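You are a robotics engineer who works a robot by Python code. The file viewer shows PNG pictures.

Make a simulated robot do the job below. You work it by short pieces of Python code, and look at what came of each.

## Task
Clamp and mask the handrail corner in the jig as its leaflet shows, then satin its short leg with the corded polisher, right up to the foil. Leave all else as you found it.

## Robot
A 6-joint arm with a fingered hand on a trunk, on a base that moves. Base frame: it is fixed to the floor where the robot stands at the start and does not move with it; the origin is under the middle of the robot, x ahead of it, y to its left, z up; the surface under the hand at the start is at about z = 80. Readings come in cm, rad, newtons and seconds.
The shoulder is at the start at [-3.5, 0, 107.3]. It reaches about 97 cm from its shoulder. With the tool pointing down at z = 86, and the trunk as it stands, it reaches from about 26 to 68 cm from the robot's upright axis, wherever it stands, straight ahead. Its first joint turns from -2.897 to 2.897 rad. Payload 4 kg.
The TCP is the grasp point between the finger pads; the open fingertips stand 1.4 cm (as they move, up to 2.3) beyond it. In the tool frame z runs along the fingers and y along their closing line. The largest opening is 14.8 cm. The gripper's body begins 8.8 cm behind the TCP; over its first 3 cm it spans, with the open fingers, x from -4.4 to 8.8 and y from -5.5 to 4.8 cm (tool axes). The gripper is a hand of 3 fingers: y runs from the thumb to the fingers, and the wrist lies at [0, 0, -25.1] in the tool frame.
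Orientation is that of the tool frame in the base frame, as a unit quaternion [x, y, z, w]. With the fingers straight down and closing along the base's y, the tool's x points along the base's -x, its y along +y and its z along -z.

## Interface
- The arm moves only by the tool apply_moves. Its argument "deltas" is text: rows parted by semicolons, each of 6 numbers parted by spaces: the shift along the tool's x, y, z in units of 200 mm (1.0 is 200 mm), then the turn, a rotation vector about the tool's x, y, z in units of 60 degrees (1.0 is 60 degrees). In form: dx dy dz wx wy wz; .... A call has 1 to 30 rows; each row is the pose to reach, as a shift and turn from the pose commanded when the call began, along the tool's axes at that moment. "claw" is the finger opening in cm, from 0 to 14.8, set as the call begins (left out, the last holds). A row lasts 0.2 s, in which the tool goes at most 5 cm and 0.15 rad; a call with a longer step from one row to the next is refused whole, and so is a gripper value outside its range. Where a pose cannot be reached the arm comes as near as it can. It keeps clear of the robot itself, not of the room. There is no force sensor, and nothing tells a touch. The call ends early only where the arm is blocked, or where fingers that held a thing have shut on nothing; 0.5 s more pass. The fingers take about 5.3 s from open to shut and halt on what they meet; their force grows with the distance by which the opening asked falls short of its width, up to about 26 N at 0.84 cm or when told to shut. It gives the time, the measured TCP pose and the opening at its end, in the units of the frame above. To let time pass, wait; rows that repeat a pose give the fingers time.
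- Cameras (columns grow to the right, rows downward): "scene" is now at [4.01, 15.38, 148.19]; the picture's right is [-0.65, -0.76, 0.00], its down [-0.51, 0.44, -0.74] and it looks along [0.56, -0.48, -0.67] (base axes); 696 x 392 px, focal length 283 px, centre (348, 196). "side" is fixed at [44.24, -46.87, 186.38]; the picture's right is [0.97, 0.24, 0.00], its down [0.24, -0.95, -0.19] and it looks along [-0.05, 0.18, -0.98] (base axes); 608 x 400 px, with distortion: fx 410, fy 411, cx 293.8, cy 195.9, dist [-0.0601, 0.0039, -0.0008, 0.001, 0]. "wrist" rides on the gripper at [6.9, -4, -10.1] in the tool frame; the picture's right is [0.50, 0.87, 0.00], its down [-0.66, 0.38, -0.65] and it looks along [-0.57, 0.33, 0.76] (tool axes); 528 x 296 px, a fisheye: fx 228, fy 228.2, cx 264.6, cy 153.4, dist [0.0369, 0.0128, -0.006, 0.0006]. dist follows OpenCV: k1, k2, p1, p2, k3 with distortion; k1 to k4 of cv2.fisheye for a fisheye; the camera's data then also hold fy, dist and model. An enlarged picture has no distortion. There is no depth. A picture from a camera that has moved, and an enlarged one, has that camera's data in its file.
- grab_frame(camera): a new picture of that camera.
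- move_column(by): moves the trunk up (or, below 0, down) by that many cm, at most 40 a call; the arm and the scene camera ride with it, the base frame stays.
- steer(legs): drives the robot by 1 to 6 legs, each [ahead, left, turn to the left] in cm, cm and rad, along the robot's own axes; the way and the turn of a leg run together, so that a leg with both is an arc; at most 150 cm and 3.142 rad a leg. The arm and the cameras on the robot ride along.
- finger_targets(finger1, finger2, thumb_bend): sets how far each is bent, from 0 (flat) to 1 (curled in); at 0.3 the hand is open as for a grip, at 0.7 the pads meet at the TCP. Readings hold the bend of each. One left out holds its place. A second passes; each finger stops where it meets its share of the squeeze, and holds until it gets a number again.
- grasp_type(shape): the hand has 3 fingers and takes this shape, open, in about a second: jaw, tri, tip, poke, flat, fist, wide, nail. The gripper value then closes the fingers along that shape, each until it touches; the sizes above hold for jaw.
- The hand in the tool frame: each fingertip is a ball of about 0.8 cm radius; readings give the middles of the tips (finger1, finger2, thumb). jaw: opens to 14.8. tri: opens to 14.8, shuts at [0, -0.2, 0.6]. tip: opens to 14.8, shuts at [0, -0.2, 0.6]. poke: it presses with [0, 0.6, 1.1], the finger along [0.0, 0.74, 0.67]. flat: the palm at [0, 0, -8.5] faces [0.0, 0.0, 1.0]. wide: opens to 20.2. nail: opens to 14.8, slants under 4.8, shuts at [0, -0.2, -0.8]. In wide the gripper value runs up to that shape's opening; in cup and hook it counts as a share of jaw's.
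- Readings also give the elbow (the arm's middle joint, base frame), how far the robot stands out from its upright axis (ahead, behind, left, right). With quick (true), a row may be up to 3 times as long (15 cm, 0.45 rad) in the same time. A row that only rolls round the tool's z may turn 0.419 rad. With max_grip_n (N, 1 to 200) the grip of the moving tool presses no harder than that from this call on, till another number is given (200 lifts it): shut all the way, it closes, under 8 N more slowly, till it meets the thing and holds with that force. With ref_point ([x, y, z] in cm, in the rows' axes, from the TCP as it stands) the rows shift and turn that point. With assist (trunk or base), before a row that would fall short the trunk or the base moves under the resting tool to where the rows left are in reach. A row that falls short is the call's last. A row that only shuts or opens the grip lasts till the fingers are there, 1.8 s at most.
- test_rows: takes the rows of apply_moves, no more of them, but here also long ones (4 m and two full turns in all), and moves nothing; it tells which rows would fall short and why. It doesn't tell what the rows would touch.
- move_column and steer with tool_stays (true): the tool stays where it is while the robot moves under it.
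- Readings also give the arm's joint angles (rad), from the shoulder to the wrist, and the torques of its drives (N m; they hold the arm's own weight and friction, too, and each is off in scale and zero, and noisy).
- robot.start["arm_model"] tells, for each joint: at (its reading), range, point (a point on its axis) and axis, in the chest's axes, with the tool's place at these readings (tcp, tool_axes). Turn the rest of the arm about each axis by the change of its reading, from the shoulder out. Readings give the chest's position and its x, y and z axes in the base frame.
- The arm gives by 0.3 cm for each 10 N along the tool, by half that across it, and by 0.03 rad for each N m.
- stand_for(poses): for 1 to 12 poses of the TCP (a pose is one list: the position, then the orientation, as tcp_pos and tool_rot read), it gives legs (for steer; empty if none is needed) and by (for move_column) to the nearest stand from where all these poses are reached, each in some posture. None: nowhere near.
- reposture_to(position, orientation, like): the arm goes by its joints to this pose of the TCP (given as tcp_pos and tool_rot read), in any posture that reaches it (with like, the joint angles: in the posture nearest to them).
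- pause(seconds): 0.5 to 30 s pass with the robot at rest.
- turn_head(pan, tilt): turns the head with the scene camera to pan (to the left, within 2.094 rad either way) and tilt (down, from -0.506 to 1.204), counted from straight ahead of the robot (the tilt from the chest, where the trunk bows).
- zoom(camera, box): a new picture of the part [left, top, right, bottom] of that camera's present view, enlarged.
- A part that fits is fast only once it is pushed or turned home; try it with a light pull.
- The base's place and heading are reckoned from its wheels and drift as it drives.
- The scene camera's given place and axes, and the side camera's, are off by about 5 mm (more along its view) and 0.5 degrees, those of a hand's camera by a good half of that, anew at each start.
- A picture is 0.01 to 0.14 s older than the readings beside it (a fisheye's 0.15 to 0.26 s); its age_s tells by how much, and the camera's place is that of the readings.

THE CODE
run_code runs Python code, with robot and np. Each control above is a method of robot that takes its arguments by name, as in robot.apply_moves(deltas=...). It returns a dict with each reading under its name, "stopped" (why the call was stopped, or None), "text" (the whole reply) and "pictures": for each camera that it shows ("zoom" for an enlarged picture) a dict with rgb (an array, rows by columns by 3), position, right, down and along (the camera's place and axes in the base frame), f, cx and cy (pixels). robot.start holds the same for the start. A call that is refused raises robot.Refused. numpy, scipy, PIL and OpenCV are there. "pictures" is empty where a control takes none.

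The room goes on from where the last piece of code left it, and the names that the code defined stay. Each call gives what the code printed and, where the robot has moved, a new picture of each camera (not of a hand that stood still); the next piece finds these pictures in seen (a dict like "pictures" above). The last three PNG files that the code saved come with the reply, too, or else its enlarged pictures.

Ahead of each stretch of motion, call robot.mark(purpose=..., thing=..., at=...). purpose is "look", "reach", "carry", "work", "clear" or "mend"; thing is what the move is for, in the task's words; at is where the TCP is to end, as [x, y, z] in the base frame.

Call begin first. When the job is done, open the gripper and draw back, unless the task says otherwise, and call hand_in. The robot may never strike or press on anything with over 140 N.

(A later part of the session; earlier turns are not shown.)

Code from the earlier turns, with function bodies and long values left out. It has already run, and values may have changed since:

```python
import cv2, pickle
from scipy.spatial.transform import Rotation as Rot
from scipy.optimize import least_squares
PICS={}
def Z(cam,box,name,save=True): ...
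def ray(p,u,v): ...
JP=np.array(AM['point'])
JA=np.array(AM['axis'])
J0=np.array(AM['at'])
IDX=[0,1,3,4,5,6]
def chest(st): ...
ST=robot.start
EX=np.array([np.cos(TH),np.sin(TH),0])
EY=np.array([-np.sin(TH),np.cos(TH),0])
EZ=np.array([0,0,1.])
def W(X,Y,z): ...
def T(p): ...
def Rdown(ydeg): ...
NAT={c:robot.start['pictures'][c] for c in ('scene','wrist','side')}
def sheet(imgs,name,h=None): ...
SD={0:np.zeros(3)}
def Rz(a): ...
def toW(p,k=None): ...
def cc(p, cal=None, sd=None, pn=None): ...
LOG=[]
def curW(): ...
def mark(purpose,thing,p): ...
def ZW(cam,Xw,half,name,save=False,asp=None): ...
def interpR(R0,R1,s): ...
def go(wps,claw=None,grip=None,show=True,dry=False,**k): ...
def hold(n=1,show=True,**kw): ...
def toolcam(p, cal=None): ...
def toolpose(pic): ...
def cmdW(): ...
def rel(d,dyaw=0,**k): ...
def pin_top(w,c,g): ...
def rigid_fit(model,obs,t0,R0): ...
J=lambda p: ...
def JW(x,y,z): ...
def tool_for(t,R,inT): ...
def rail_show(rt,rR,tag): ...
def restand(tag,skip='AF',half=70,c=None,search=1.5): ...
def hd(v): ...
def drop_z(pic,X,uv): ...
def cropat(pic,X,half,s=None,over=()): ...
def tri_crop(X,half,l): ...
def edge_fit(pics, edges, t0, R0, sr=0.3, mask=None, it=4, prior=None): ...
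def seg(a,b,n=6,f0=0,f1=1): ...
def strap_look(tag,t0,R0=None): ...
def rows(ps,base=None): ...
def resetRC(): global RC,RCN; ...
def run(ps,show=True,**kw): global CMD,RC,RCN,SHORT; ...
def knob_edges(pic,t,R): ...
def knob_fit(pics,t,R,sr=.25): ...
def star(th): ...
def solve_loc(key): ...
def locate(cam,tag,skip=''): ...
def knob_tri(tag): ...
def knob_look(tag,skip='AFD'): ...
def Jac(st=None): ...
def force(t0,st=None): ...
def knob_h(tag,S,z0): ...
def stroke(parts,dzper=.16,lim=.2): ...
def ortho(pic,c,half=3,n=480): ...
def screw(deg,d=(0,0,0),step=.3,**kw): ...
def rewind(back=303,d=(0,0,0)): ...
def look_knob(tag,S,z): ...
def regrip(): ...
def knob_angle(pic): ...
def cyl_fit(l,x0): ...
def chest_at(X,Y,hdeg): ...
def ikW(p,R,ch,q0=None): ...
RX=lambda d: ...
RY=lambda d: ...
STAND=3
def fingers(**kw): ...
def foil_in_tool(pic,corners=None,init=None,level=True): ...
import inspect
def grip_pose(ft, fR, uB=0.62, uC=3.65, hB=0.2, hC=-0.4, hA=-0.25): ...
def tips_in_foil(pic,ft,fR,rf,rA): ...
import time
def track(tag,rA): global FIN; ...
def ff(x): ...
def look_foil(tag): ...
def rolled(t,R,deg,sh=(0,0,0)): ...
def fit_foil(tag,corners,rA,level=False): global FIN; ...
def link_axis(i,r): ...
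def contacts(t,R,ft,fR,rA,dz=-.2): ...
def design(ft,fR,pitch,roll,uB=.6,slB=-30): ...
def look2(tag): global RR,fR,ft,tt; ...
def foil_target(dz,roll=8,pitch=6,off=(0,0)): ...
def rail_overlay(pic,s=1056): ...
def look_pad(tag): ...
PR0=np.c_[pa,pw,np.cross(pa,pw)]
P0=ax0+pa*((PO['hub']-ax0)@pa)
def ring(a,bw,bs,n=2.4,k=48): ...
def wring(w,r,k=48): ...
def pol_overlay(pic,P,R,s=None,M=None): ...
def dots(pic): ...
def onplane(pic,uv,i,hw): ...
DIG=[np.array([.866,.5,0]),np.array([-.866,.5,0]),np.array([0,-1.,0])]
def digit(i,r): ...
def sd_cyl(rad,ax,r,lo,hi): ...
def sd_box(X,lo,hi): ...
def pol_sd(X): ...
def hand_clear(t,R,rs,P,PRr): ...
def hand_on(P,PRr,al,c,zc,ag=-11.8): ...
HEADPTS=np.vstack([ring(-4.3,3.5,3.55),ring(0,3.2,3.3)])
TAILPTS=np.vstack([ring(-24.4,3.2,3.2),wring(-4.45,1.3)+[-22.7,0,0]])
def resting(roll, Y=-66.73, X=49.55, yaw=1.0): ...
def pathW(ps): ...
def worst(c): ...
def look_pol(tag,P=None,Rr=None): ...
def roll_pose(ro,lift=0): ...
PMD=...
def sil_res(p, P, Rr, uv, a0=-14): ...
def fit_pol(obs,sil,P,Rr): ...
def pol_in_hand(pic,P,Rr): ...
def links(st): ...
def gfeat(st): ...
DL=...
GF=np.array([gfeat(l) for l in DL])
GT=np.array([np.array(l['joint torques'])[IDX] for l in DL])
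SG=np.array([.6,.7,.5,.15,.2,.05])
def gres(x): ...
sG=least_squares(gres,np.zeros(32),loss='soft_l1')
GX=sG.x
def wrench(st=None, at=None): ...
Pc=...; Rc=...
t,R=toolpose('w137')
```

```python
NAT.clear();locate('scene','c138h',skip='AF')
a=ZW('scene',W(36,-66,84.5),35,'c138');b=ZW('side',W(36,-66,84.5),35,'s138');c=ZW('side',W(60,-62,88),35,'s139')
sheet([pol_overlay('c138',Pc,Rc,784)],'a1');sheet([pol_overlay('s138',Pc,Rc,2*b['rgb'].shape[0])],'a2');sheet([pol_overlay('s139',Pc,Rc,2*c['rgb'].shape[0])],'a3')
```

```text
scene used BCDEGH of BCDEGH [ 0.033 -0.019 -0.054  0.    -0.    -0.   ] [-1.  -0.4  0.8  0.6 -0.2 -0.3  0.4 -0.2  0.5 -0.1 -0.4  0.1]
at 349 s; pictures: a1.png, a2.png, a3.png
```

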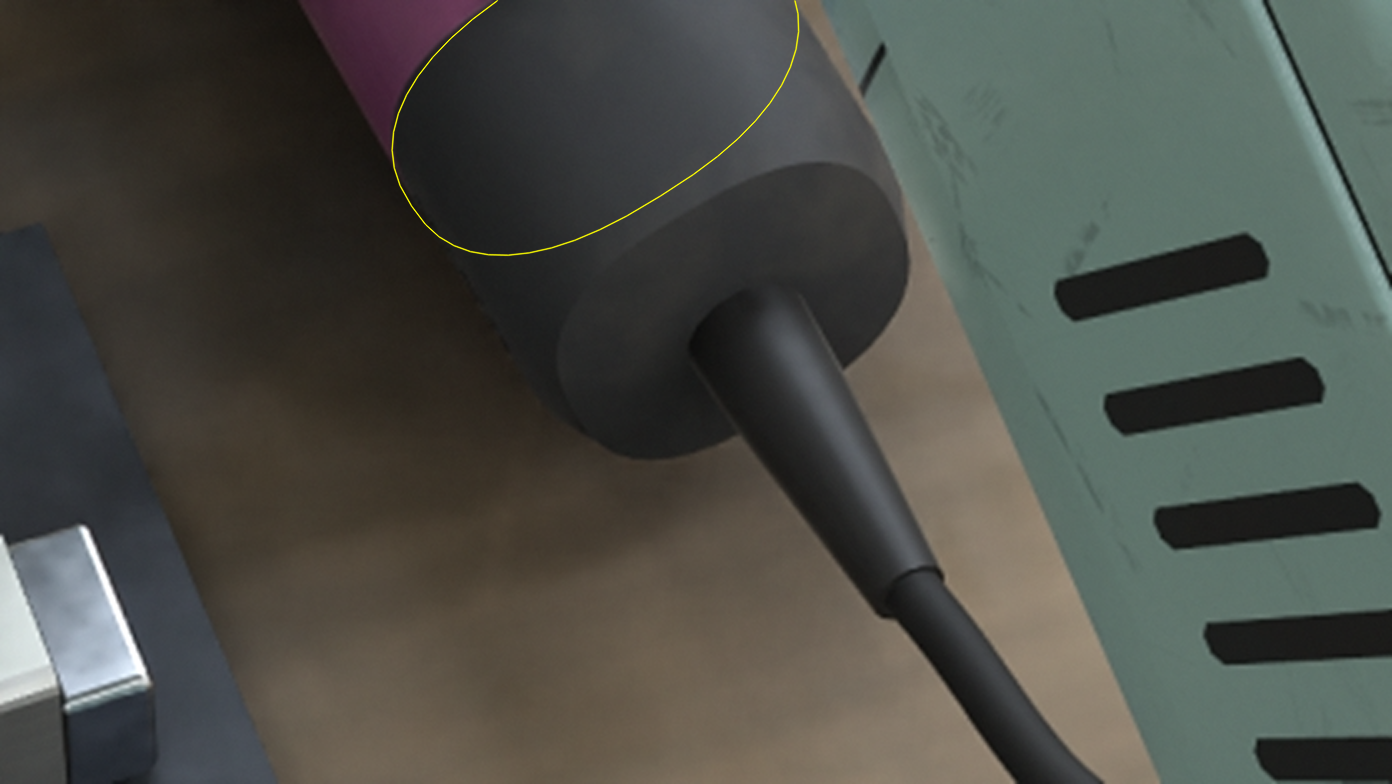

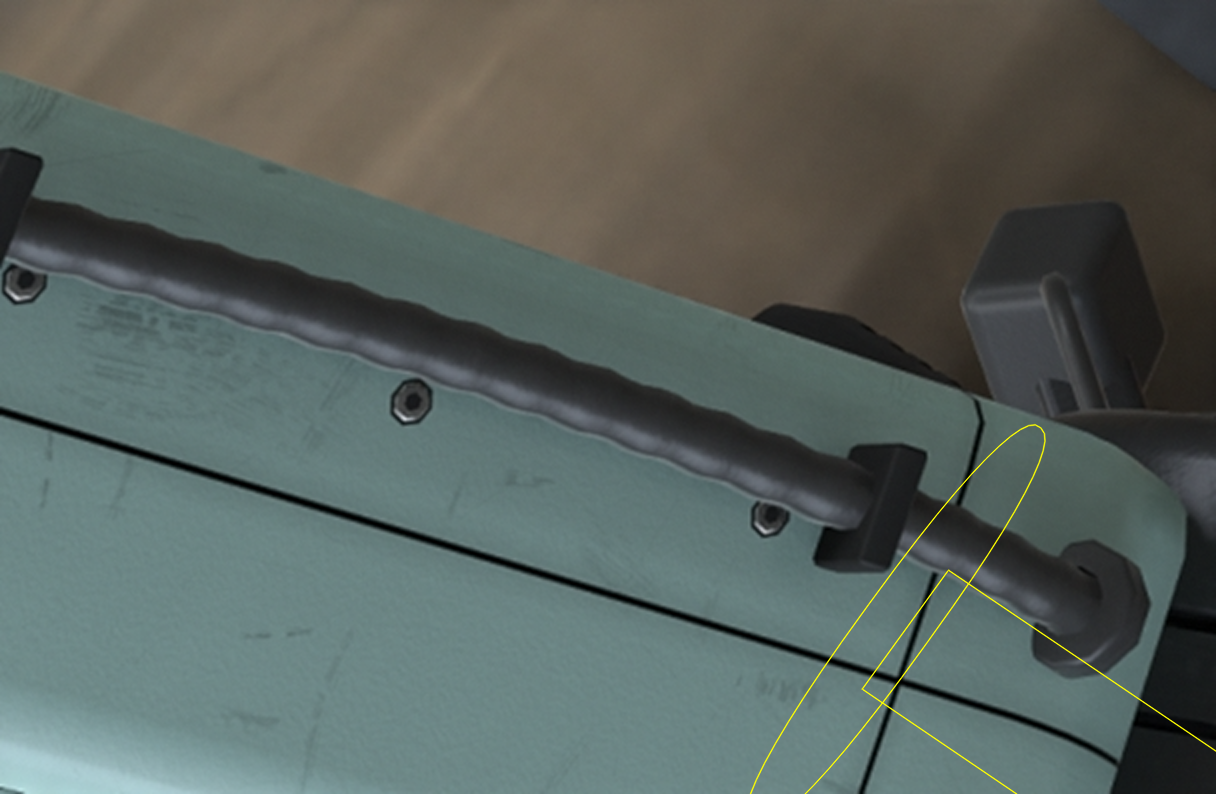

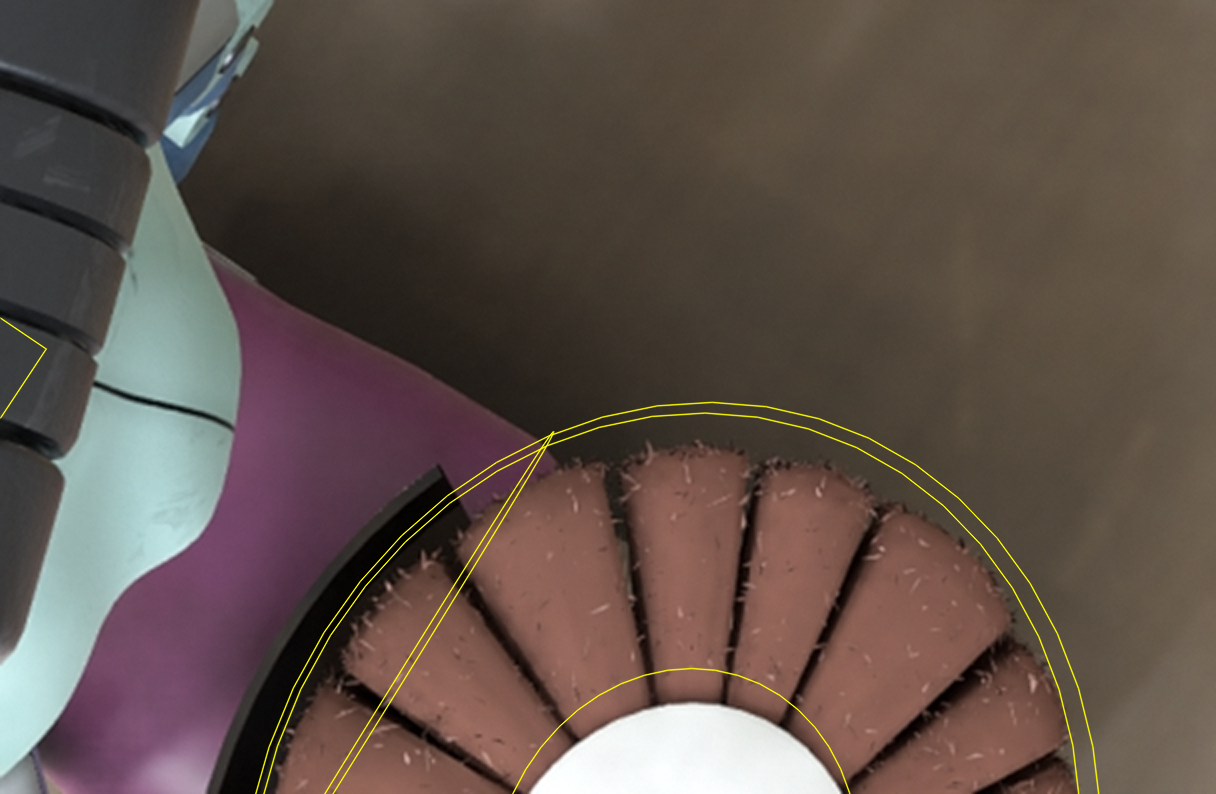

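```python
from scipy.ndimage import gaussian_filter, map_coordinates
def purple_pts(pic,n=260):
    g=gaussian_filter(PICS[pic]['rgb'].astype(float),(1,1,0));m=((g[...,0]+g[...,2])/2-g[...,1])/(g.mean(2)+25)
    b=(m>.12).astype(np.uint8);b=cv2.morphologyEx(b,cv2.MORPH_OPEN,np.ones((3,3)));cs,_=cv2.findContours(b,cv2.RETR_LIST,cv2.CHAIN_APPROX_NONE)
    c=np.vstack([x[:,0] for x in cs if len(x)>60]).astype(float);h,w=b.shape;c=c[(c[:,0]>4)&(c[:,1]>4)&(c[:,0]<w-5)&(c[:,1]<h-5)];c=c[::max(1,len(c)//n)]
    ch=(g[...,0]+g[...,2])/2-g[...,1];gy,gx=np.gradient(gaussian_filter(ch,1));nn=np.c_[map_coordinates(gx,c.T[::-1],order=1),map_coordinates(gy,c.T[::-1],order=1)];nn/=np.linalg.norm(nn,axis=1)[:,None]+1e-9
    s=np.linspace(-3,3,25);Q=c[:,None]+s[None,:,None]*nn[:,None];pr=map_coordinates(ch,[Q[...,1],Q[...,0]],order=1);d=np.maximum(np.gradient(pr,axis=1),0)**3
    return c+nn*((d*s).sum(1)/(d.sum(1)+1e-9))[:,None]+.5
def rays(p,uv):
    d=p['along']+np.outer((uv[:,0]-p['cx'])/p['f'],p['right'])+np.outer((uv[:,1]-p['cy'])/p['f'],p['down']);return p['position'],d/np.linalg.norm(d,axis=1)[:,None]
SH=dict(bw=3.07,bs=3.0,n=2.4,cap=-20.6,pr=-19.85,pf=-10.55,ph=.9,pt=3.82,fl=1.16,f0=-8.8)
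def bar_f(X,S):
    k=1+(S['fl']-1)*np.clip((X[...,0]-S['f0'])/3.3,0,1);w=X[...,1]/S['bw']/k;s=X[...,2]/S['bs']/k;return ((abs(w)**S['n']+abs(s)**S['n'])**(1/S['n'])-1)*3.05
def pad_f(X,S,press=0):
    r=.17;q=np.maximum(np.array([S['pr']+r,3.0,-S['ph']+r])-X,X-np.array([S['pf']-r,S['pt']-r-press,S['ph']-r]));return np.linalg.norm(np.maximum(q,0),axis=-1)+np.minimum(q.max(-1),0)-r
def raymin(fn,o,d,t0,span):
    for k in range(4):
        ts=t0[:,None]+np.linspace(-span,span,13);v=fn(o+ts[...,None]*d[:,None]);j=v.argmin(1);t0=ts[np.arange(len(d)),j];span/=5
    return v.min(1),t0
def cont_res(o,d,P,Rr,S,press=0):
    o=Rr.T@(o-P);d=d@Rr;t0=np.clip(-(d[:,1:]@o[1:])/(d[:,1:]**2).sum(1),0,300)
    vb,tb=raymin(lambda X:bar_f(X,S),o,d,t0,5);ab=o[0]+tb*d[:,0];vb=np.where((ab<-4.5)&(ab>S['cap']-.3),vb,9)
    t1=np.clip(-(d[:,1:]@(o[1:]-[3.5,0]))/(d[:,1:]**2).sum(1),0,300);vp,_=raymin(lambda X:pad_f(X,S,press),o,d,t1,3)
    C=ring(S['cap'],S['bw']+.02,S['bs']+.02,S['n'],360);C=C[((o-C)[:,1:]*C[:,1:]).sum(1)>-.15*3*np.linalg.norm(o-C[0])];Tn=np.c_[0*C[:,0],-np.sign(C[:,2])*abs(C[:,2])**(S['n']-1),np.sign(C[:,1])*abs(C[:,1])**(S['n']-1)]
    V=C-o;j=(d@(V/np.linalg.norm(V,axis=1)[:,None]).T).argmax(1);nn=np.cross(d,Tn[j]);nn/=np.linalg.norm(nn,axis=1)[:,None];vc=(V[j]*nn).sum(1);vc=np.where(np.linalg.norm(np.cross(V[j],d),axis=1)<abs(vc)+.08,vc,9)
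    return np.c_[vb,vp,vc]
def track_pol(pics,P,Rr,press=0,shape=False,free=(),gates=(.5,.25,.12,.08),extra=(),quiet=False):
    global SH
    D={n:rays(cc(n),purple_pts(n)) for n in pics};ks=list(SH) if shape else [];x=np.r_[P-Rr[:,0]*11.8,0,0,0,[SH[k] for k in ks],np.zeros(6*len(free))]
    def un(x,n=None):
        Q=Rot.from_rotvec(x[3:6]).as_matrix()@Rr;c=x[:3];S=dict(SH,**dict(zip(ks,x[6:6+len(ks)])))
        if n in free: y=x[6+len(ks)+6*free.index(n):][:6];c=c+y[:3];Q=Rot.from_rotvec(y[3:]).as_matrix()@Q
        return c+Q[:,0]*11.8,Q,S
    for g in gates:
        A={}
        for n,(o,d) in D.items():
            r=cont_res(o,d,*un(x,n),press);j=abs(r).argmin(1);m=abs(r).min(1)<g;A[n]=(o,d[m],j[m])
        x0=x.copy()
        def f(x):
            out=[np.clip(cont_res(o,d,*un(x,n),press)[np.arange(len(d)),j],-3*g,3*g) for n,(o,d,j) in A.items()];Pp,Q,_=un(x)
            for pic,X,uv,wt in extra:
                o,d=ray(cc(pic),*uv);V=Pp+Q@X-o;out+=[V-d*(V@d)]*wt
            return np.concatenate(out+[(x-x0)*.02,(x[6+len(ks):].reshape(-1,6)*[.2,.2,.2,6,6,6]).ravel()])
        s=least_squares(f,x,loss='cauchy',f_scale=g/3,max_nfev=12,diff_step=None);x=s.x
    Pp,Q,S=un(x)
    if shape: SH=S;print({k:round(v,2) for k,v in S.items()},x[6+len(ks):].round(2))
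    if not quiet: print('res %.3f'%np.median(abs(s.fun)),{n:np.bincount(A[n][2],minlength=3).tolist() for n in A},'axis@grip',T(x[:3]),'a',T(Q[:,0]),'roll %.1f'%np.degrees(np.arctan2(Q[2,2],Q[2,1])))
    return Pp,Q
t_=time.time()
P0n,PR0n=track_pol(['c12','c120','c131','s7','s120','w120','w131','w132'],P0,PR0,shape=True,free=['w120','w131','w132'],gates=(.3,.15,.08),extra=[('c128',PMD['hub'],(311,48.3),8),('c12',PMD['hub'],(217,15),8)])
print(time.time()-t_)
```

```text
Traceback (most recent call last):
  File "code176", line 50, in <module>
    P0n,PR0n=track_pol(['c12','c120','c131','s7','s120','w120','w131','w132'],P0,PR0,shape=True,free=['w120','w131','w132'],gates=(.3,.15,.08),extra=[('c128',PMD['hub'],(311,48.3),8),('c12',PMD['hub'],(217,15),8)])
             ~~~~~~~~~^^^^^^^^^^^^^^^^^^^^^^^^^^^^^^^^^^^^^^^^^^^^^^^^^^^^^^^^^^^^^^^^^^^^^^^^^^^^^^^^^^^^^^^^^^^^^^^^^^^^^^^^^^^^^^^^^^^^^^^^^^^^^^^^^^^^^^^^^^^^^^^^^^^^^^^^^^^^^^^^^^^^^^^^^^^^^^^^^^^^^^^^^^^^^^^^
  File "code176", line 44, in track_pol
    s=least_squares(f,x,loss='cauchy',f_scale=g/3,max_nfev=12,diff_step=None);x=s.x
  File "code176", line 40, in f
    out=[np.clip(cont_res(o,d,*un(x,n),press)[np.arange(len(d)),j],-3*g,3*g) for n,(o,d,j) in A.items()];Pp,Q,_=un(x)
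                 ~~~~~~~~^^^^^^^^^^^^^^^^^^^^
  File "code176", line 25, in cont_res
    V=C-o;j=(d@(V/np.linalg.norm(V,axis=1)[:,None]).T).argmax(1);nn=np.cross(d,Tn[j]);nn/=np.linalg.norm(nn,axis=1)[:,None];vc=(V[j]*nn).sum(1);vc=np.where(np.linalg.norm(np.cross(V[j],d),axis=1)<abs(vc)+.08,vc,9)
            ~~~~~~~~~~~~~~~~~~~~~~~~~~~~~~~~~~~~~~~~~~~~~~~~~^^^
ValueError: attempt to get argmax of an empty sequence
at 349 s; pictures: none, as the robot has not moved
```

```python
Pq,Rq=Pc,Rc
for tag in ['137','136','134']:
    if tag=='136': Rq=RX(-7)@Rq;Pq=Pq+W(0,.5,-.1)
    Pw,Rw=track_pol(['w'+tag],Pq,Rq);pol_in_hand('w'+tag,Pw,Rw)
    Pq,Rq=track_pol(['w'+tag,'c'+tag],Pw,Rw)
    if tag=='137': Pc,Rc=Pq,Rq
    t,R=toolpose('w'+tag);print('   tips',[(Rw.T@(t+R@np.array(v)-Pw)).round(2) for v in PICS['w'+tag]['st']['fingertips']],'tcp',T(t),T(toW(np.array(PICS['w'+tag]['st']['tcp_pos']))),'lowest head/tail',(Pq+HEADPTS@Rq.T)[:,2].min().round(2),(Pq+TAILPTS@Rq.T)[:,2].min().round(2))
Pw,Rw=track_pol(['w132'],P0n,PR0n);pol_in_hand('w132',Pw,Rw);t,R=toolpose('w132');print('   tips',[(Rw.T@(t+R@np.array(v)-Pw)).round(2) for v in PICS['w132']['st']['fingertips']],(P0n+HEADPTS@PR0n.T)[:,2].min().round(2),(P0n+TAILPTS@PR0n.T)[:,2].min().round(2))
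```

```text
res 0.010 {'w137': [100, 47, 24]} axis@grip [ 49.822 -65.401  84.73 ] a [ 0.998  0.048 -0.033] roll 15.9
in hand: a_g -11.99 alpha -8.1 c 1.71 zc 0.86 pitch 1.7 yaw 2.8
res 0.022 {'w137': [67, 40, 21], 'c137': [89, 100, 47]} axis@grip [ 49.877 -65.361  84.811] a [0.997 0.076 0.027] roll 17.3
   tips [array([-11.81,  -0.3 ,  -3.56]), array([-9.54,  1.07,  3.51]), array([-15.67,   0.77,   3.62])] tcp [ 49.737 -66.62   86.223] [ 49.674 -66.572  86.02 ] lowest head/tail 81.41 79.88
res 0.008 {'w136': [68, 40, 18]} axis@grip [ 49.829 -64.883  84.55 ] a [ 0.998  0.064 -0.021] roll 23.8
in hand: a_g -11.97 alpha 0.3 c 1.73 zc 0.01 pitch 1.1 yaw 3.2
res 0.021 {'w136': [58, 40, 16], 'c136': [76, 106, 47]} axis@grip [ 49.841 -64.884  84.58 ] a [0.996 0.082 0.019] roll 25.2
   tips [array([-11.68,  -0.58,  -3.57]), array([-9.01, -0.76,  3.8 ]), array([-15.93,  -0.65,   3.71])] tcp [ 49.77  -66.477  85.256] [ 49.627 -66.365  85.19 ] lowest head/tail 81.07 79.79
res 0.007 {'w134': [71, 39, 16]} axis@grip [ 49.862 -64.613  84.554] a [ 0.998  0.061 -0.018] roll 26.3
in hand: a_g -12.02 alpha 2.9 c 1.90 zc 0.00 pitch 0.8 yaw 3.3
res 0.021 {'w134': [39, 73, 17], 'c134': [66, 98, 46]} axis@grip [ 49.789 -64.973  84.308] a [ 0.997  0.075 -0.008] roll 29.1
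   tips [array([-11.76,  -0.42,  -3.42]), array([-8.94, -0.86,  3.8 ]), array([-15.98,  -0.82,   3.84])] tcp [ 49.761 -66.37   85.317] [ 49.592 -66.357  85.22 ] lowest head/tail 80.56 79.88
Traceback (most recent call last):
  File "code177", line 8, in <module>
    Pw,Rw=track_pol(['w132'],P0n,PR0n);pol_in_hand('w132',Pw,Rw);t,R=toolpose('w132');print('   tips',[(Rw.T@(t+R@np.array(v)-Pw)).round(2) for v in PICS['w132']['st']['fingertips']],(P0n+HEADPTS@PR0n.T)[:,2].min().round(2),(P0n+TAILPTS@PR0n.T)[:,2].min().round(2))
                             ^^^
NameError: name 'P0n' is not defined
at 349 s; pictures: none, as the robot has not moved
```

```python
src=inspect.getsource(cont_res).replace("C=C[((o-C)[:,1:]*C[:,1:]).sum(1)>-.15*3*np.linalg.norm(o-C[0])]","C=C[np.argsort(-(C[:,1:]@o[1:]))[:180]]");exec(src)
def track_pol(pics,P,Rr,press=0,shape=False,free=(),gates=(.5,.25,.12,.08,.08),extra=(),quiet=False):
    global SH
    D={n:rays(cc(n),purple_pts(n)) for n in pics};ks=list(SH) if shape else [];c0=P-Rr[:,0]*11.8;x=np.zeros(6+len(ks)+6*len(free));S0=dict(SH)
    def un(x,n=None):
        Q=Rot.from_rotvec(x[3:6]/6).as_matrix()@Rr;c=c0+x[:3];S=dict(S0,**{k:S0[k]+v*(.2 if k=='fl' else 1) for k,v in zip(ks,x[6:6+len(ks)])})
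        if n in free: y=x[6+len(ks)+6*free.index(n):][:6];c=c+y[:3];Q=Rot.from_rotvec(y[3:]/6).as_matrix()@Q
        return c+Q[:,0]*11.8,Q,S
    for g in gates:
        A={}
        for n,(o,d) in D.items():
            r=cont_res(o,d,*un(x,n),press);j=abs(r).argmin(1);m=abs(r).min(1)<g;A[n]=(o,d[m],j[m])
        def f(x):
            out=[cont_res(o,d,*un(x,n),press)[np.arange(len(d)),j] for n,(o,d,j) in A.items()];Pp,Q,_=un(x);ex=[]
            for pic,X,uv,wt in extra:
                o,d=ray(cc(pic),*uv);V=Pp+Q@X-o;ex.append((V-d*(V@d))*np.sqrt(wt))
            return np.concatenate(out),np.concatenate(ex+[(x[6+len(ks):].reshape(-1,6)*[.4,.4,.4,2,2,2]).ravel(),x[6:6+len(ks)]*.2])
        for it in range(3):
            r,e=f(x);r0=np.r_[r,e];Jm=np.array([(np.concatenate(f(x+.01*v))-r0)/.01 for v in np.eye(len(x))]).T
            w=np.r_[1/(1+(r/(g/2.5))**2),np.ones(len(e))]*(abs(Jm).max(1)<40)*(abs(r0)<5);Jm[w==0]=0
            x=x-np.linalg.solve(Jm.T@(Jm*w[:,None])+np.eye(len(x))*.05,Jm.T@(w*r0))
    Pp,Q,S=un(x)
    if shape: SH=S;print({k:round(float(v),2) for k,v in S.items()},x[6+len(ks):].round(2))
    if not quiet: print('res %.3f'%np.median(abs(r)),{n:np.bincount(A[n][2],minlength=3).tolist() for n in A},'axis@grip',T(c0+x[:3]),'a',T(Q[:,0]),'roll %.1f'%np.degrees(np.arctan2(Q[2,2],Q[2,1])))
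    return Pp,Q
t_=time.time()
P0n,PR0n=track_pol(['c12','c120','c131','s7','s120','w120','w131','w132'],P0,PR0,shape=True,free=['w120','w131','w132'],gates=(.3,.15,.08),extra=[('c128',PMD['hub'],(311,48.3),8),('c12',PMD['hub'],(217,15),8)])
print(time.time()-t_,(P0n+HEADPTS@PR0n.T)[:,2].min().round(2),(P0n+TAILPTS@PR0n.T)[:,2].min().round(2))
for tag,ro,Y in [('132',-4,-66.7),('134',28,-64.8),('136',25,-65),('137',17,-65.4)]:
    Pq,Rq=(P0n,PR0n) if ro<0 else (lambda R_:(W(49.7,Y,84.5)+R_[:,0]*11.8,R_))(Rz(.06)@RY(1.3)@RX(-ro)@np.c_[EX,EZ,-EY])
    Pw,Rw=track_pol(['w'+tag],Pq,Rq);pol_in_hand('w'+tag,Pw,Rw);t,R=toolpose('w'+tag)
    print('   tips',[(Rw.T@(t+R@np.array(v)-Pw)).round(2) for v in PICS['w'+tag]['st']['fingertips']],'tcp',T(t),T(toW(np.array(PICS['w'+tag]['st']['tcp_pos']))),'lowest head/tail',(Pw+HEADPTS@Rw.T)[:,2].min().round(2),(Pw+TAILPTS@Rw.T)[:,2].min().round(2))
```

```text
{'bw': 3.06, 'bs': 3.05, 'n': 2.81, 'cap': -20.49, 'pr': -20.01, 'pf': -10.57, 'ph': 0.68, 'pt': 4.31, 'fl': 1.13, 'f0': -8.81} [-0.13 -0.1  -0.01  0.07 -0.02 -0.01  0.02  0.08 -0.05  0.01 -0.02  0.04  0.06 -0.    0.17 -0.01 -0.    0.01]
res 0.015 {'c12': [89, 7, 35], 'c120': [90, 81, 60], 'c131': [92, 73, 40], 's7': [94, 108, 35], 's120': [96, 100, 40], 'w120': [106, 70, 38], 'w131': [72, 116, 5], 'w132': [92, 92, 19]} axis@grip [ 49.644 -66.861  83.781] a [ 0.998  0.018 -0.052] roll -4.4
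7.009006023406982 79.88 79.79
res 0.011 {'w132': [92, 92, 19]} axis@grip [ 49.714 -66.849  83.97 ] a [ 0.999  0.02  -0.049] roll -4.3
in hand: a_g -11.84 alpha 33.6 c 1.54 zc 0.63 pitch -0.5 yaw 0.2
   tips [array([-11.7 ,   2.15,  -3.19]), array([-9.26, -1.87,  3.46]), array([-15.7 ,  -2.09,   3.28])] tcp [ 49.685 -68.454  83.519] [ 49.593 -68.434  83.48 ] lowest head/tail 80.09 79.95
res 0.007 {'w134': [72, 41, 17]} axis@grip [ 49.661 -64.861  84.195] a [ 0.998  0.055 -0.025] roll 26.4
in hand: a_g -11.81 alpha 3.0 c 1.83 zc 0.43 pitch 1.3 yaw 3.1
   tips [array([-11.56,   0.02,  -3.47]), array([-8.72, -0.41,  3.75]), array([-15.76,  -0.43,   3.8 ])] tcp [ 49.761 -66.37   85.317] [ 49.592 -66.357  85.22 ] lowest head/tail 80.34 79.9
res 0.016 {'w136': [70, 64, 18]} axis@grip [ 49.629 -65.132  84.212] a [ 0.998  0.055 -0.029] roll 25.4
in hand: a_g -11.76 alpha 1.9 c 1.65 zc 0.42 pitch 1.7 yaw 2.9
   tips [array([-11.49,  -0.06,  -3.65]), array([-8.78, -0.42,  3.69]), array([-15.7 ,  -0.39,   3.64])] tcp [ 49.77  -66.477  85.256] [ 49.627 -66.365  85.19 ] lowest head/tail 80.34 79.95
res 0.010 {'w137': [88, 99, 24]} axis@grip [ 49.646 -65.574  84.418] a [ 0.998  0.053 -0.031] roll 18.5
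in hand: a_g -11.82 alpha -5.5 c 1.69 zc 1.22 pitch 1.5 yaw 3.0
   tips [array([-11.62,   0.22,  -3.62]), array([-9.37,  1.26,  3.51]), array([-15.51,   0.97,   3.58])] tcp [ 49.737 -66.62   86.223] [ 49.674 -66.572  86.02 ] lowest head/tail 80.57 80.13
at 349 s; pictures: none, as the robot has not moved
```

```python
PIN=pol_in_hand('w137',Pw,Rw);PIN=(PIN[0]+[0,0,0],PIN[1])
tg=tool_for(P0n+W(0,-.2,.08),PR0n,PIN);print(T(tg[0]),T(cmdW()[0]))
mark('mend','polisher',tg[0])
go([tg],v=.6,w=.07,acc=.3,vend=.25);print(wrench())
hold(1,claw=11.0);print(wrench())
look_pol('140')
Pc,Rc=track_pol(['w140'],P0n+W(0,-.2,0),PR0n);pol_in_hand('w140',Pc,Rc);sheet([pol_overlay('c140',Pc,Rc,784)],'a2')
```

```text
in hand: a_g -11.82 alpha -5.5 c 1.69 zc 1.22 pitch 1.5 yaw 3.0
[ 49.718 -68.731  85.113] [ 49.543 -66.474  86.481]
rows 8 max err 0.00 qmin [ 0.257  0.646  0.     1.443 -0.45   0.865 -0.638] qmax [ 0.452  0.678  0.     1.503  0.067  0.898 -0.15 ] qend [ 0.452  0.678  0.     1.443  0.067  0.892 -0.638]
t 351.1 stopped None | TCP(table) [ 49.819 -68.69   85.4  ] head 28.6 z-axis [-0.022 -0.02  -1.   ] meas-cmd [0.101 0.042 0.287] rot err [-0.002 -0.002 -0.009] w 6.43
  tips [[4.72, 2.59, 0.68], [-2.42, 1.19, 0.27], [0.07, -3.65, 0.62]] bend [0.45, 0.6, 0.54]
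  q [0.452, 0.677, 0.0, 1.442, 0.068, 0.894, -0.648] tq [2.67, -20.29, -1.41, -4.9, 0.47, -0.63, 0.1] chest [-33.05, -54.52, 107.79] base [-26.48, -54.89, -0.024]
(array([-0.9, -0.4,  4.2]), array([-5., 49., 11.]))
t 352.6 stopped None | TCP(table) [ 49.757 -68.724  85.06 ] head 28.3 z-axis [-0.028 -0.017 -0.999] meas-cmd [ 0.039  0.007 -0.053] rot err [ 0.002  0.003 -0.004] w 11.13
  tips [[5.52, 3.15, 0.59], [-5.4, 3.05, 0.64], [-0.07, -6.29, 0.58]] bend [0.4, 0.41, 0.4]
  q [0.45, 0.681, 0.0, 1.443, 0.07, 0.888, -0.642] tq [2.96, -22.19, -1.25, -5.16, 0.08, 0.14, -0.02] chest [-33.01, -54.53, 107.79] base [-26.49, -54.89, -0.024]
(array([ 0.3, -0.2, -0.3]), array([15., -2., -0.]))
res 0.010 {'w140': [99, 97, 21]} axis@grip [ 49.733 -66.738  83.898] a [ 0.998  0.021 -0.057] roll -4.5
in hand: a_g -11.82 alpha -5.4 c 1.92 zc 1.20 pitch 1.9 yaw 3.2
at 353 s; pictures: scene, wrist, side, a1.png, a2.png
```

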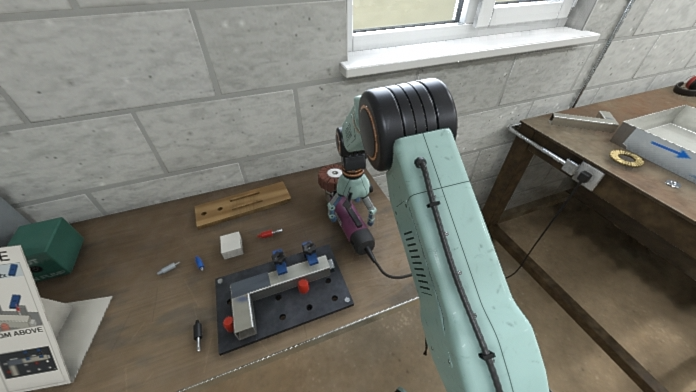

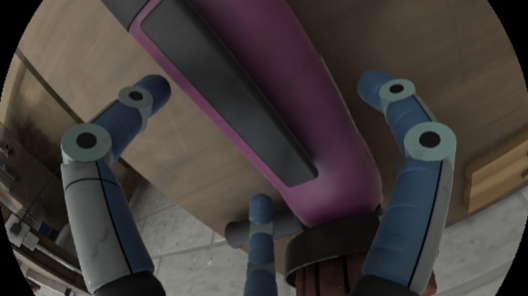

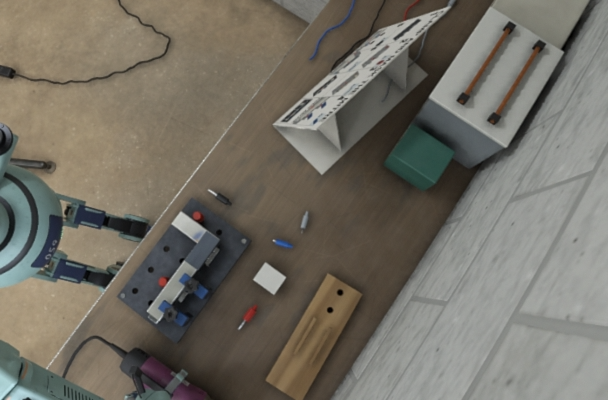

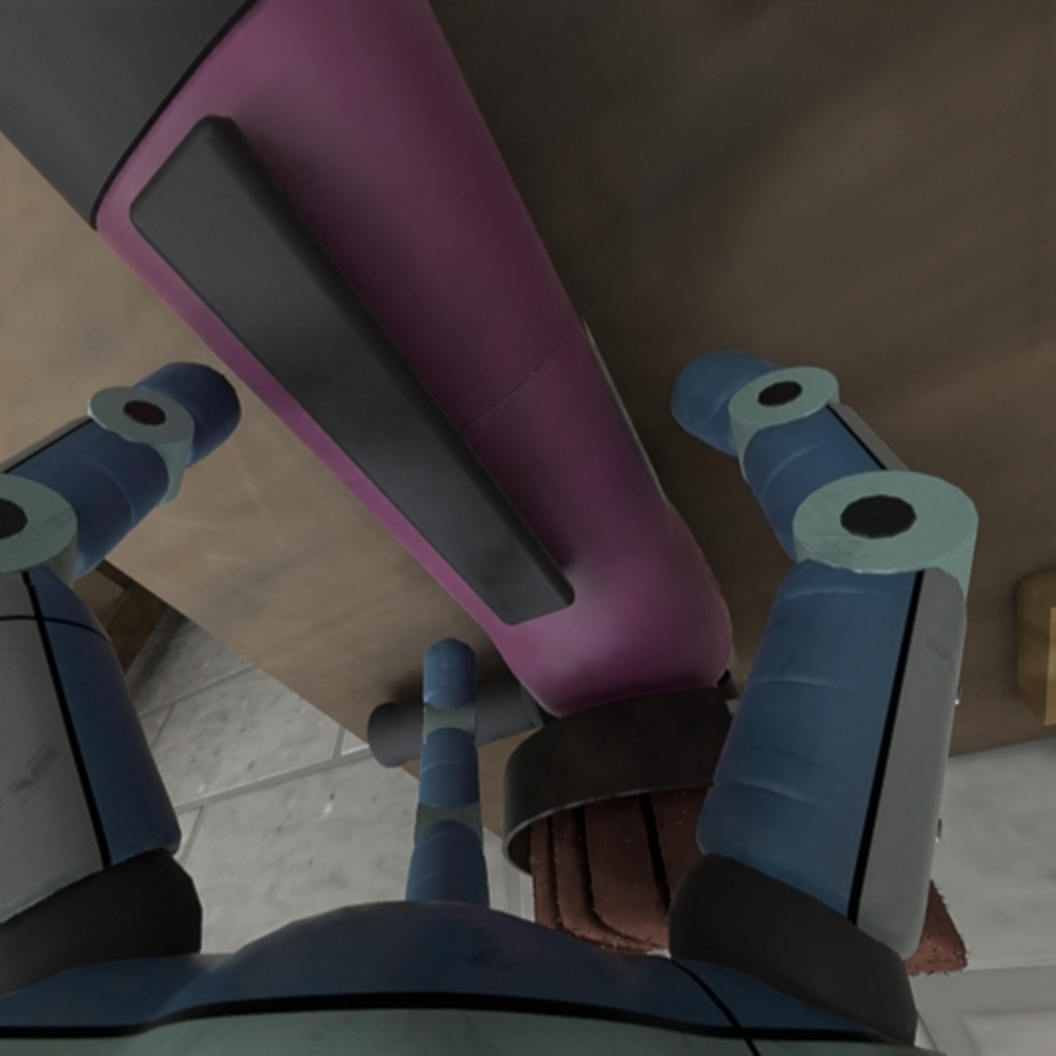

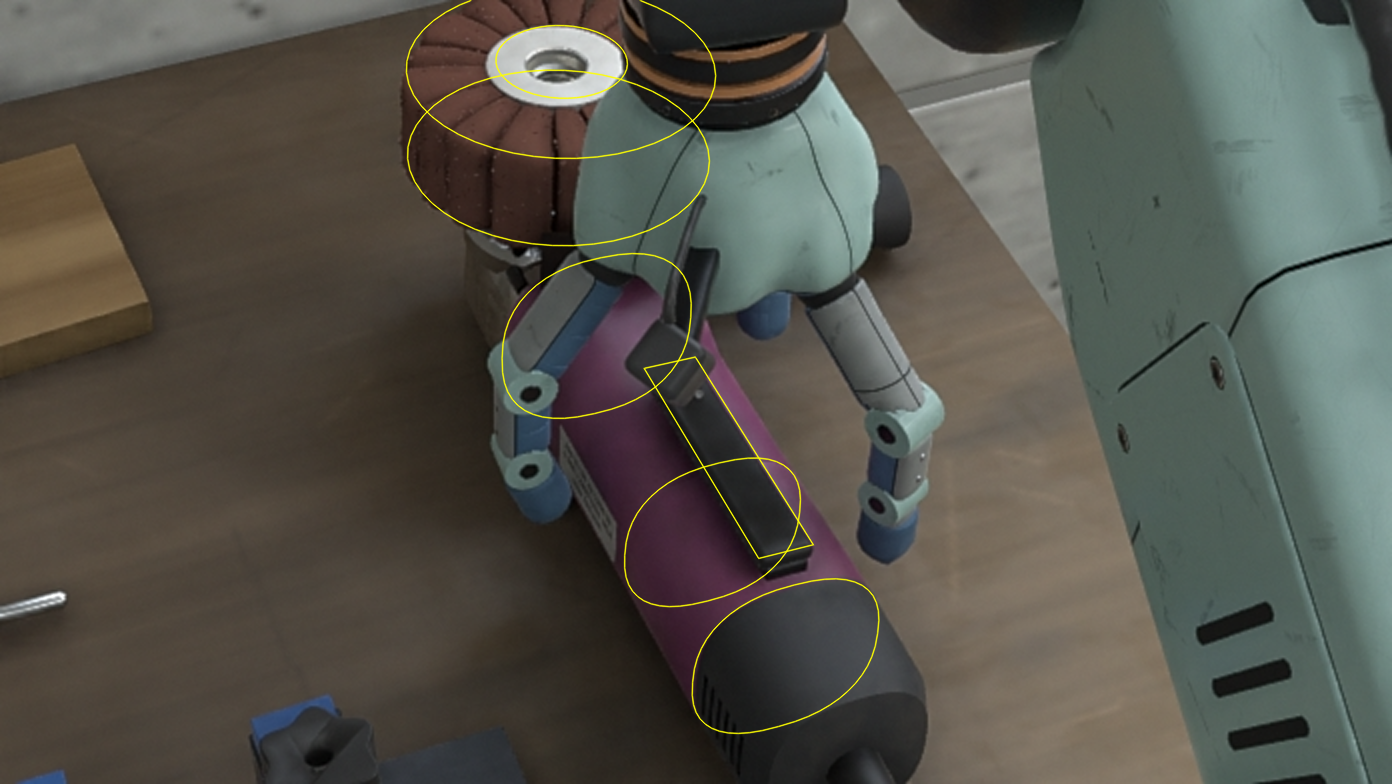

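```python
def hand_onT(P,PRr,al,c,zc,ag=-11.8):
    al=np.radians(al);a,w,s=PRr.T;z=-(np.cos(al)*w+np.sin(al)*s);d=np.sin(al)*w-np.cos(al)*s
    return P+a*ag-d*c-z*zc,np.c_[a,-d,z]
def pol_in_hand(pic,P,Rr):
    t,R=toolpose(pic);z=Rr.T@R[:,2];o=Rr.T@(t-P);d=Rr.T@R@DIG[2];c=R.T@(P+Rr[:,0]*o[0]-t)
    print('in hand: a_g %.2f alpha %.1f c %.2f zc %.2f pitch %.1f yaw %.1f'%(o[0],np.degrees(np.arctan2(-z[2],-z[1])),c@DIG[2],c[2],np.degrees(np.arcsin(z[0])),np.degrees(np.arcsin(d[0]))));return R.T@(P-t),R.T@Rr
# check the camera's box against the scene picture
t,R=toolpose('w140');tc=toolcam('w140');Mc=np.c_[tc['right'],tc['down'],tc['along']]
box=lambda h,l0,l1:[tc['position']+np.array([[-h,-h,l],[h,-h,l],[h,h,l],[-h,h,l]])@Mc.T for l in (l0,l1)]
ims=[]
for w_,c_ in [('w140','c140'),('w131','c131'),('w120','c120'),('w96','c96')]:
    t,R=toolpose(w_);ims.append(cropat(c_,t+R@tc['position'],70,over=[t+b@R.T for b in box(1.1,-.1,-2.3)])[0])
sheet(ims,'a1');print(tc['position']+Mc@[0,0,-1.2])
for al,ag in [(34,-12),(34,-13),(34,-14),(37,-13.5)]:
    g1=hand_onT(P0n,PR0n,al,1.3,.6,ag);print(al,ag,hand_clear(*g1,6.0,P0n,PR0n))
P1,R1=resting(73.5,Y=-64.5)
for al,c in [(78,1.0),(78,0),(85,0)]:
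    g2=hand_onT(P1,R1,al,c,-1.5,-11.6);print(al,hand_clear(*g2,(5.2,5.2,3.9+c),P1,R1))
```

```text
[  7.676  -4.201 -10.971]
34 -12 {'f1': {'barrel': 0.1, 'table': 0.11}, 'f2': {'barrel': 0.27, 'table': 0.65}, 'th': {'barrel': 0.69, 'paddle': 1.12}, 'body': {}, 'cam': {'wheel': 0.5}}
34 -13 {'f1': {'barrel': 0.23, 'table': 0.16}, 'f2': {'barrel': 0.27, 'table': 0.7}, 'th': {'barrel': 0.69, 'paddle': 1.12}, 'body': {}, 'cam': {'wheel': 0.8}}
34 -14 {'f1': {'barrel': 0.31, 'table': 0.22}, 'f2': {'barrel': 0.27, 'table': 0.75}, 'th': {'barrel': 0.68, 'paddle': 1.12}, 'body': {}, 'cam': {'wheel': 1.3}}
37 -13.5 {'f1': {'barrel': 0.28, 'table': 0.02}, 'f2': {'barrel': 0.26, 'table': 0.55}, 'th': {'barrel': 0.68, 'paddle': 0.97}, 'body': {}, 'cam': {'wheel': 1.08}}
78 {'f1': {'barrel': -0.35, 'table': 0.48}, 'f2': {'barrel': -0.17, 'table': 0.32}, 'th': {'barrel': 0.26, 'paddle': -0.48, 'table': 0.99}, 'body': {}, 'cam': {'guard': 1.54}}
78 {'f1': {'barrel': -1.35, 'table': 0.56}, 'f2': {'barrel': -1.17, 'table': 0.4}, 'th': {'barrel': 0.36, 'paddle': -0.19, 'table': 0.99}, 'body': {}, 'cam': {'guard': 1.36}}
85 {'f1': {'barrel': -1.31, 'table': 0.28}, 'f2': {'barrel': -1.14, 'table': 0.12}, 'th': {'barrel': 0.4, 'paddle': -0.31, 'table': 1.49}, 'body': {}, 'cam': {}}
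at 353 s; pictures: a1.png
```

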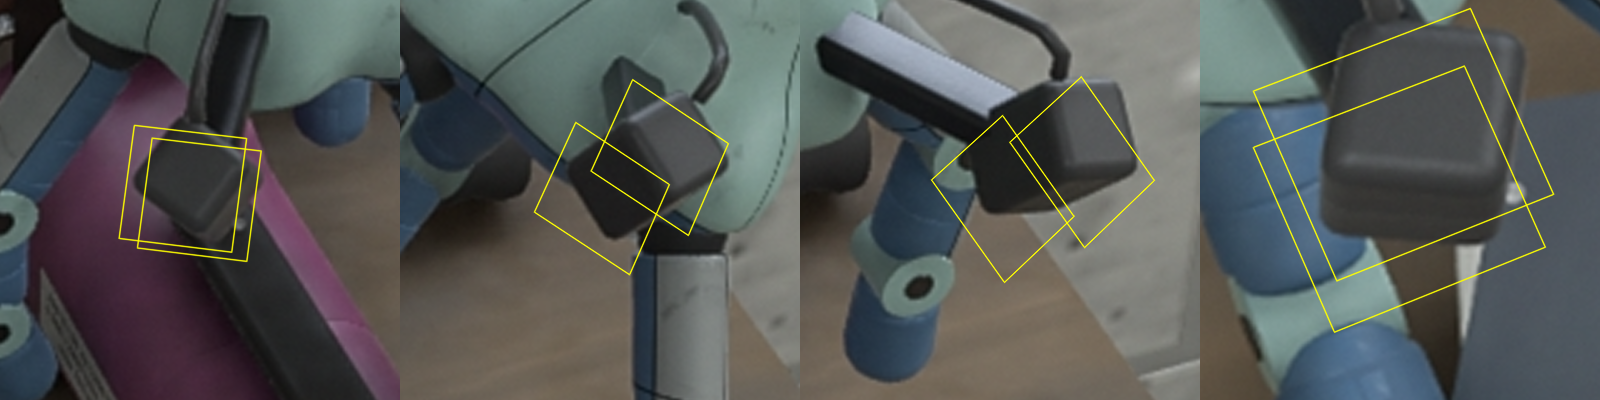

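```python
Pn,Rn=Pc+W(-.1,0,-.1),Rc
g1=hand_onT(Pn,Rn,35,1.35,.55,-13.3);pre=(g1[0]-g1[1][:,2]*2.8,g1[1]);p0,R0=cmdW()
Rm=Rdown(-40)
wps=[(W(48.3,-68.5,90.2),interpR(R0,Rm,.12)),(W(46.8,-68.5,91.0),RX(8)@Rm),(g1[0]-g1[1][:,2]*6+EZ*1.0+W(-.5,0,0),interpR(Rm,g1[1],.85)),pre]
kw=dict(v=2.2,w=.135,blend=2.0,acc=.8,vend=.5)
ps=go(wps,dry=True,**kw)
ws=[worst(hand_clear(p,R,6.2,Pn,Rn)) for p,R in pathW(ps)];print(ws)
if min(ws[2:])[0]>.55:
    mark('mend','polisher',g1[0]);go(wps,claw=10.5,**kw);look_pol('141')
    Pc,Rc=track_pol(['w141'],Pn,Rn);pol_in_hand('w141',Pc,Rc);sheet([pol_overlay('c141',Pn,Rn,784)],'a2')
```

```text
rows 23 max err 0.00 qmin [ 0.453  0.538  0.     1.241  0.067  0.895 -0.626] qmax [0.734 0.882 0.    1.542 0.732 1.362 0.824] qend [0.731 0.882 0.    1.255 0.732 1.344 0.824]
[(0.48, 'f1', 'barrel'), (0.73, 'f1', 'barrel'), (1.21, 'th', 'barrel'), (9, '', ''), (9, '', ''), (1.57, 'th', 'paddle'), (1.37, 'th', 'paddle'), (1.44, 'th', 'paddle'), (1.53, 'th', 'paddle'), (9, '', ''), (9, '', ''), (9, '', ''), (9, '', ''), (9, '', ''), (9, '', ''), (9, '', ''), (9, '', ''), (9, '', ''), (9, '', ''), (9, '', ''), (1.58, 'th', 'paddle'), (1.21, 'th', 'paddle'), (1.09, 'th', 'paddle')]
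rows 23 max err 0.00 qmin [ 0.453  0.538  0.     1.241  0.067  0.895 -0.626] qmax [0.734 0.882 0.    1.542 0.732 1.362 0.824] qend [0.731 0.882 0.    1.255 0.732 1.344 0.824]
t 357.6 stopped None | TCP(table) [ 48.274 -69.633  85.4  ] head -91.3 z-axis [-0.055  0.628 -0.776] meas-cmd [-0.029  0.307 -0.206] rot err [-0.01   0.002 -0.002] w 10.47
  tips [[5.18, 2.99, 0.57], [-5.2, 2.99, 0.58], [0.01, -6.04, 0.61]] bend [0.42, 0.41, 0.43]
  q [0.724, 0.883, 0.0, 1.255, 0.73, 1.335, 0.827] tq [3.77, -23.44, -1.49, -5.07, 0.53, 0.61, -0.05] chest [-33.01, -54.52, 107.79] base [-26.49, -54.89, -0.024]
res 0.013 {'w141': [118, 50, 23]} axis@grip [ 49.748 -66.776  83.989] a [ 0.999  0.025 -0.022] roll -3.2
in hand: a_g -13.16 alpha 36.0 c 1.41 zc 3.02 pitch -1.4 yaw 1.5
at 358 s; pictures: scene, wrist, side, a1.png, a2.png
```

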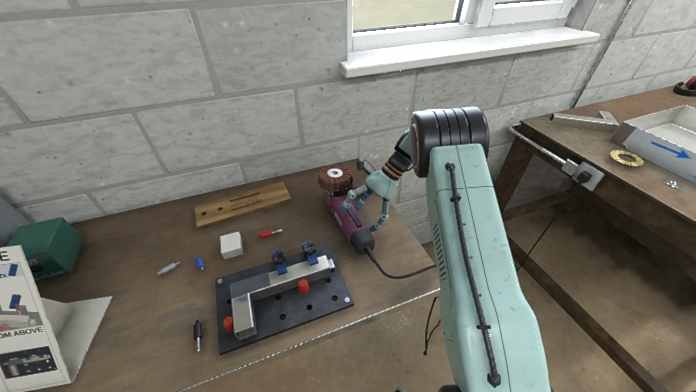

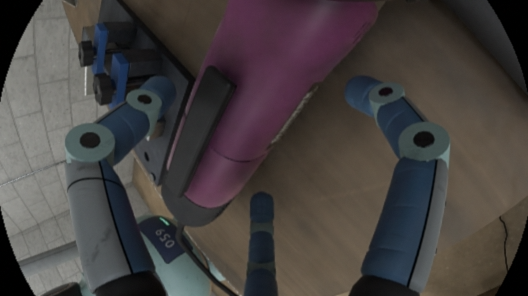

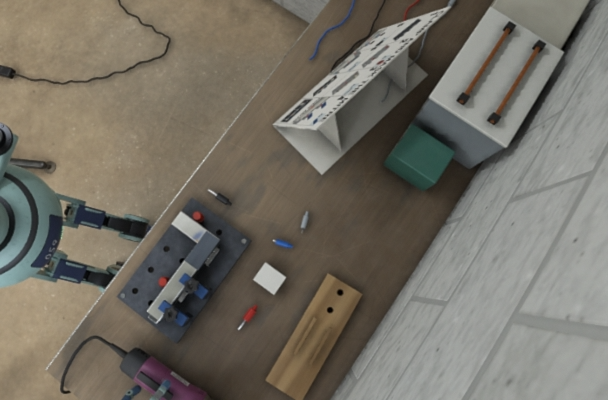

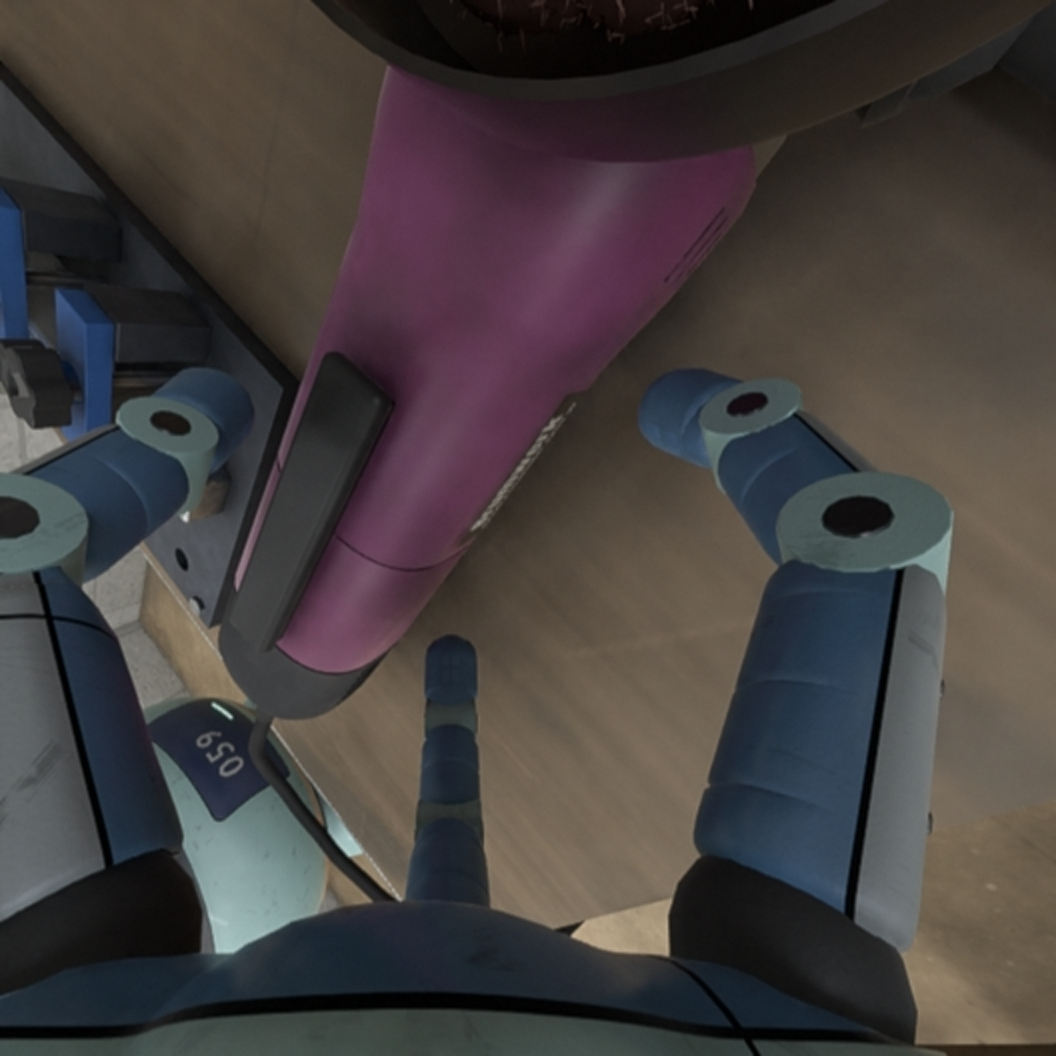

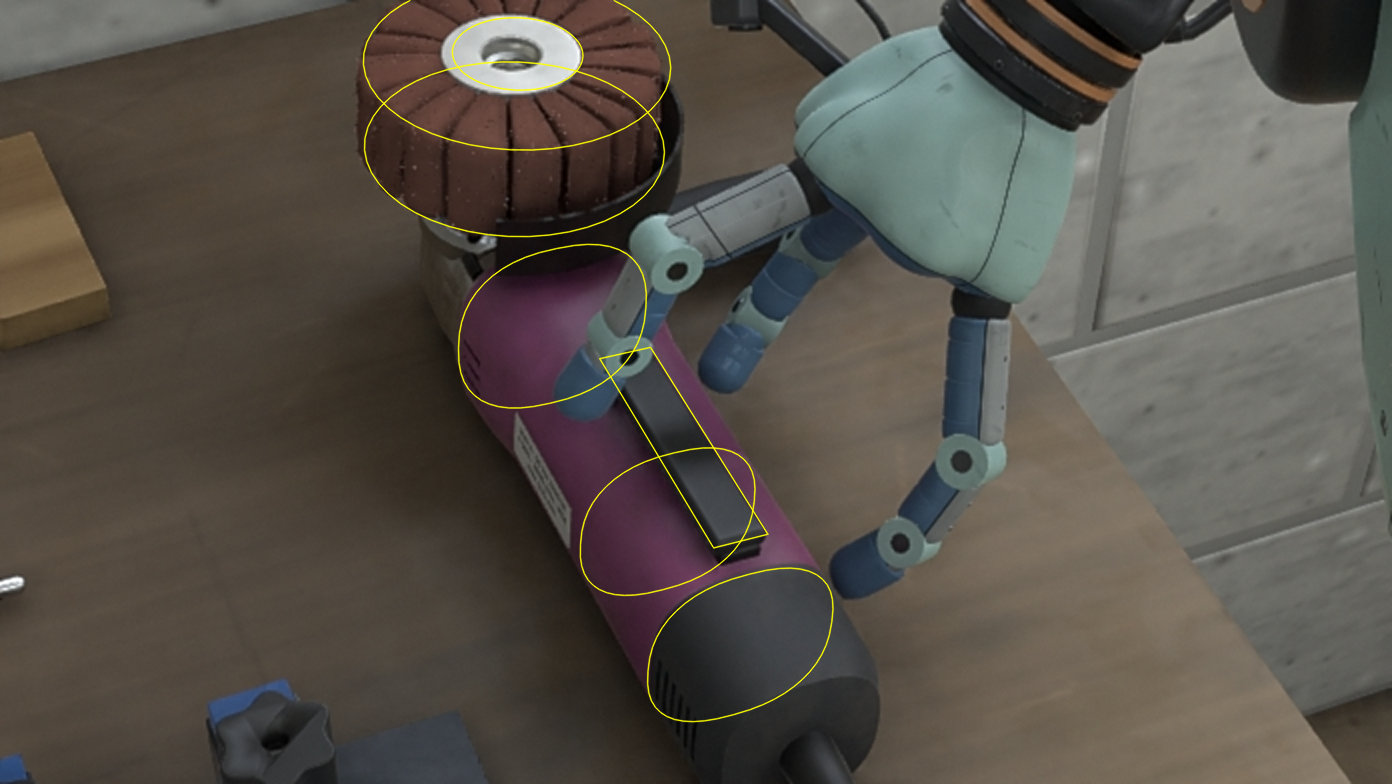

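```python
import inspect
print(curW()); print(cmdW())
print(g1)
```

```text
(array([ 19.682, -82.412,  85.4  ]), array([[ 0.938, -0.299,  0.177],
       [-0.343, -0.718,  0.605],
       [-0.054, -0.628, -0.776]]))
(array([ 19.596, -82.708,  85.606]), array([[ 0.938, -0.299,  0.177],
       [-0.343, -0.712,  0.613],
       [-0.057, -0.635, -0.77 ]]))
(array([ 20.092, -80.992,  83.45 ]), array([[ 0.938, -0.299,  0.177],
       [-0.343, -0.712,  0.613],
       [-0.057, -0.635, -0.77 ]]))
at 358 s; pictures: none, as the robot has not moved
```

```python
NAT.clear()
look_pol('142',Pn,Rn)
s=Z('side',[0,0,608,400],'s142',False);sheet([s['rgb']],'a3',800)
```

```text
at 358 s; pictures: a1.png, a2.png, a3.png
```

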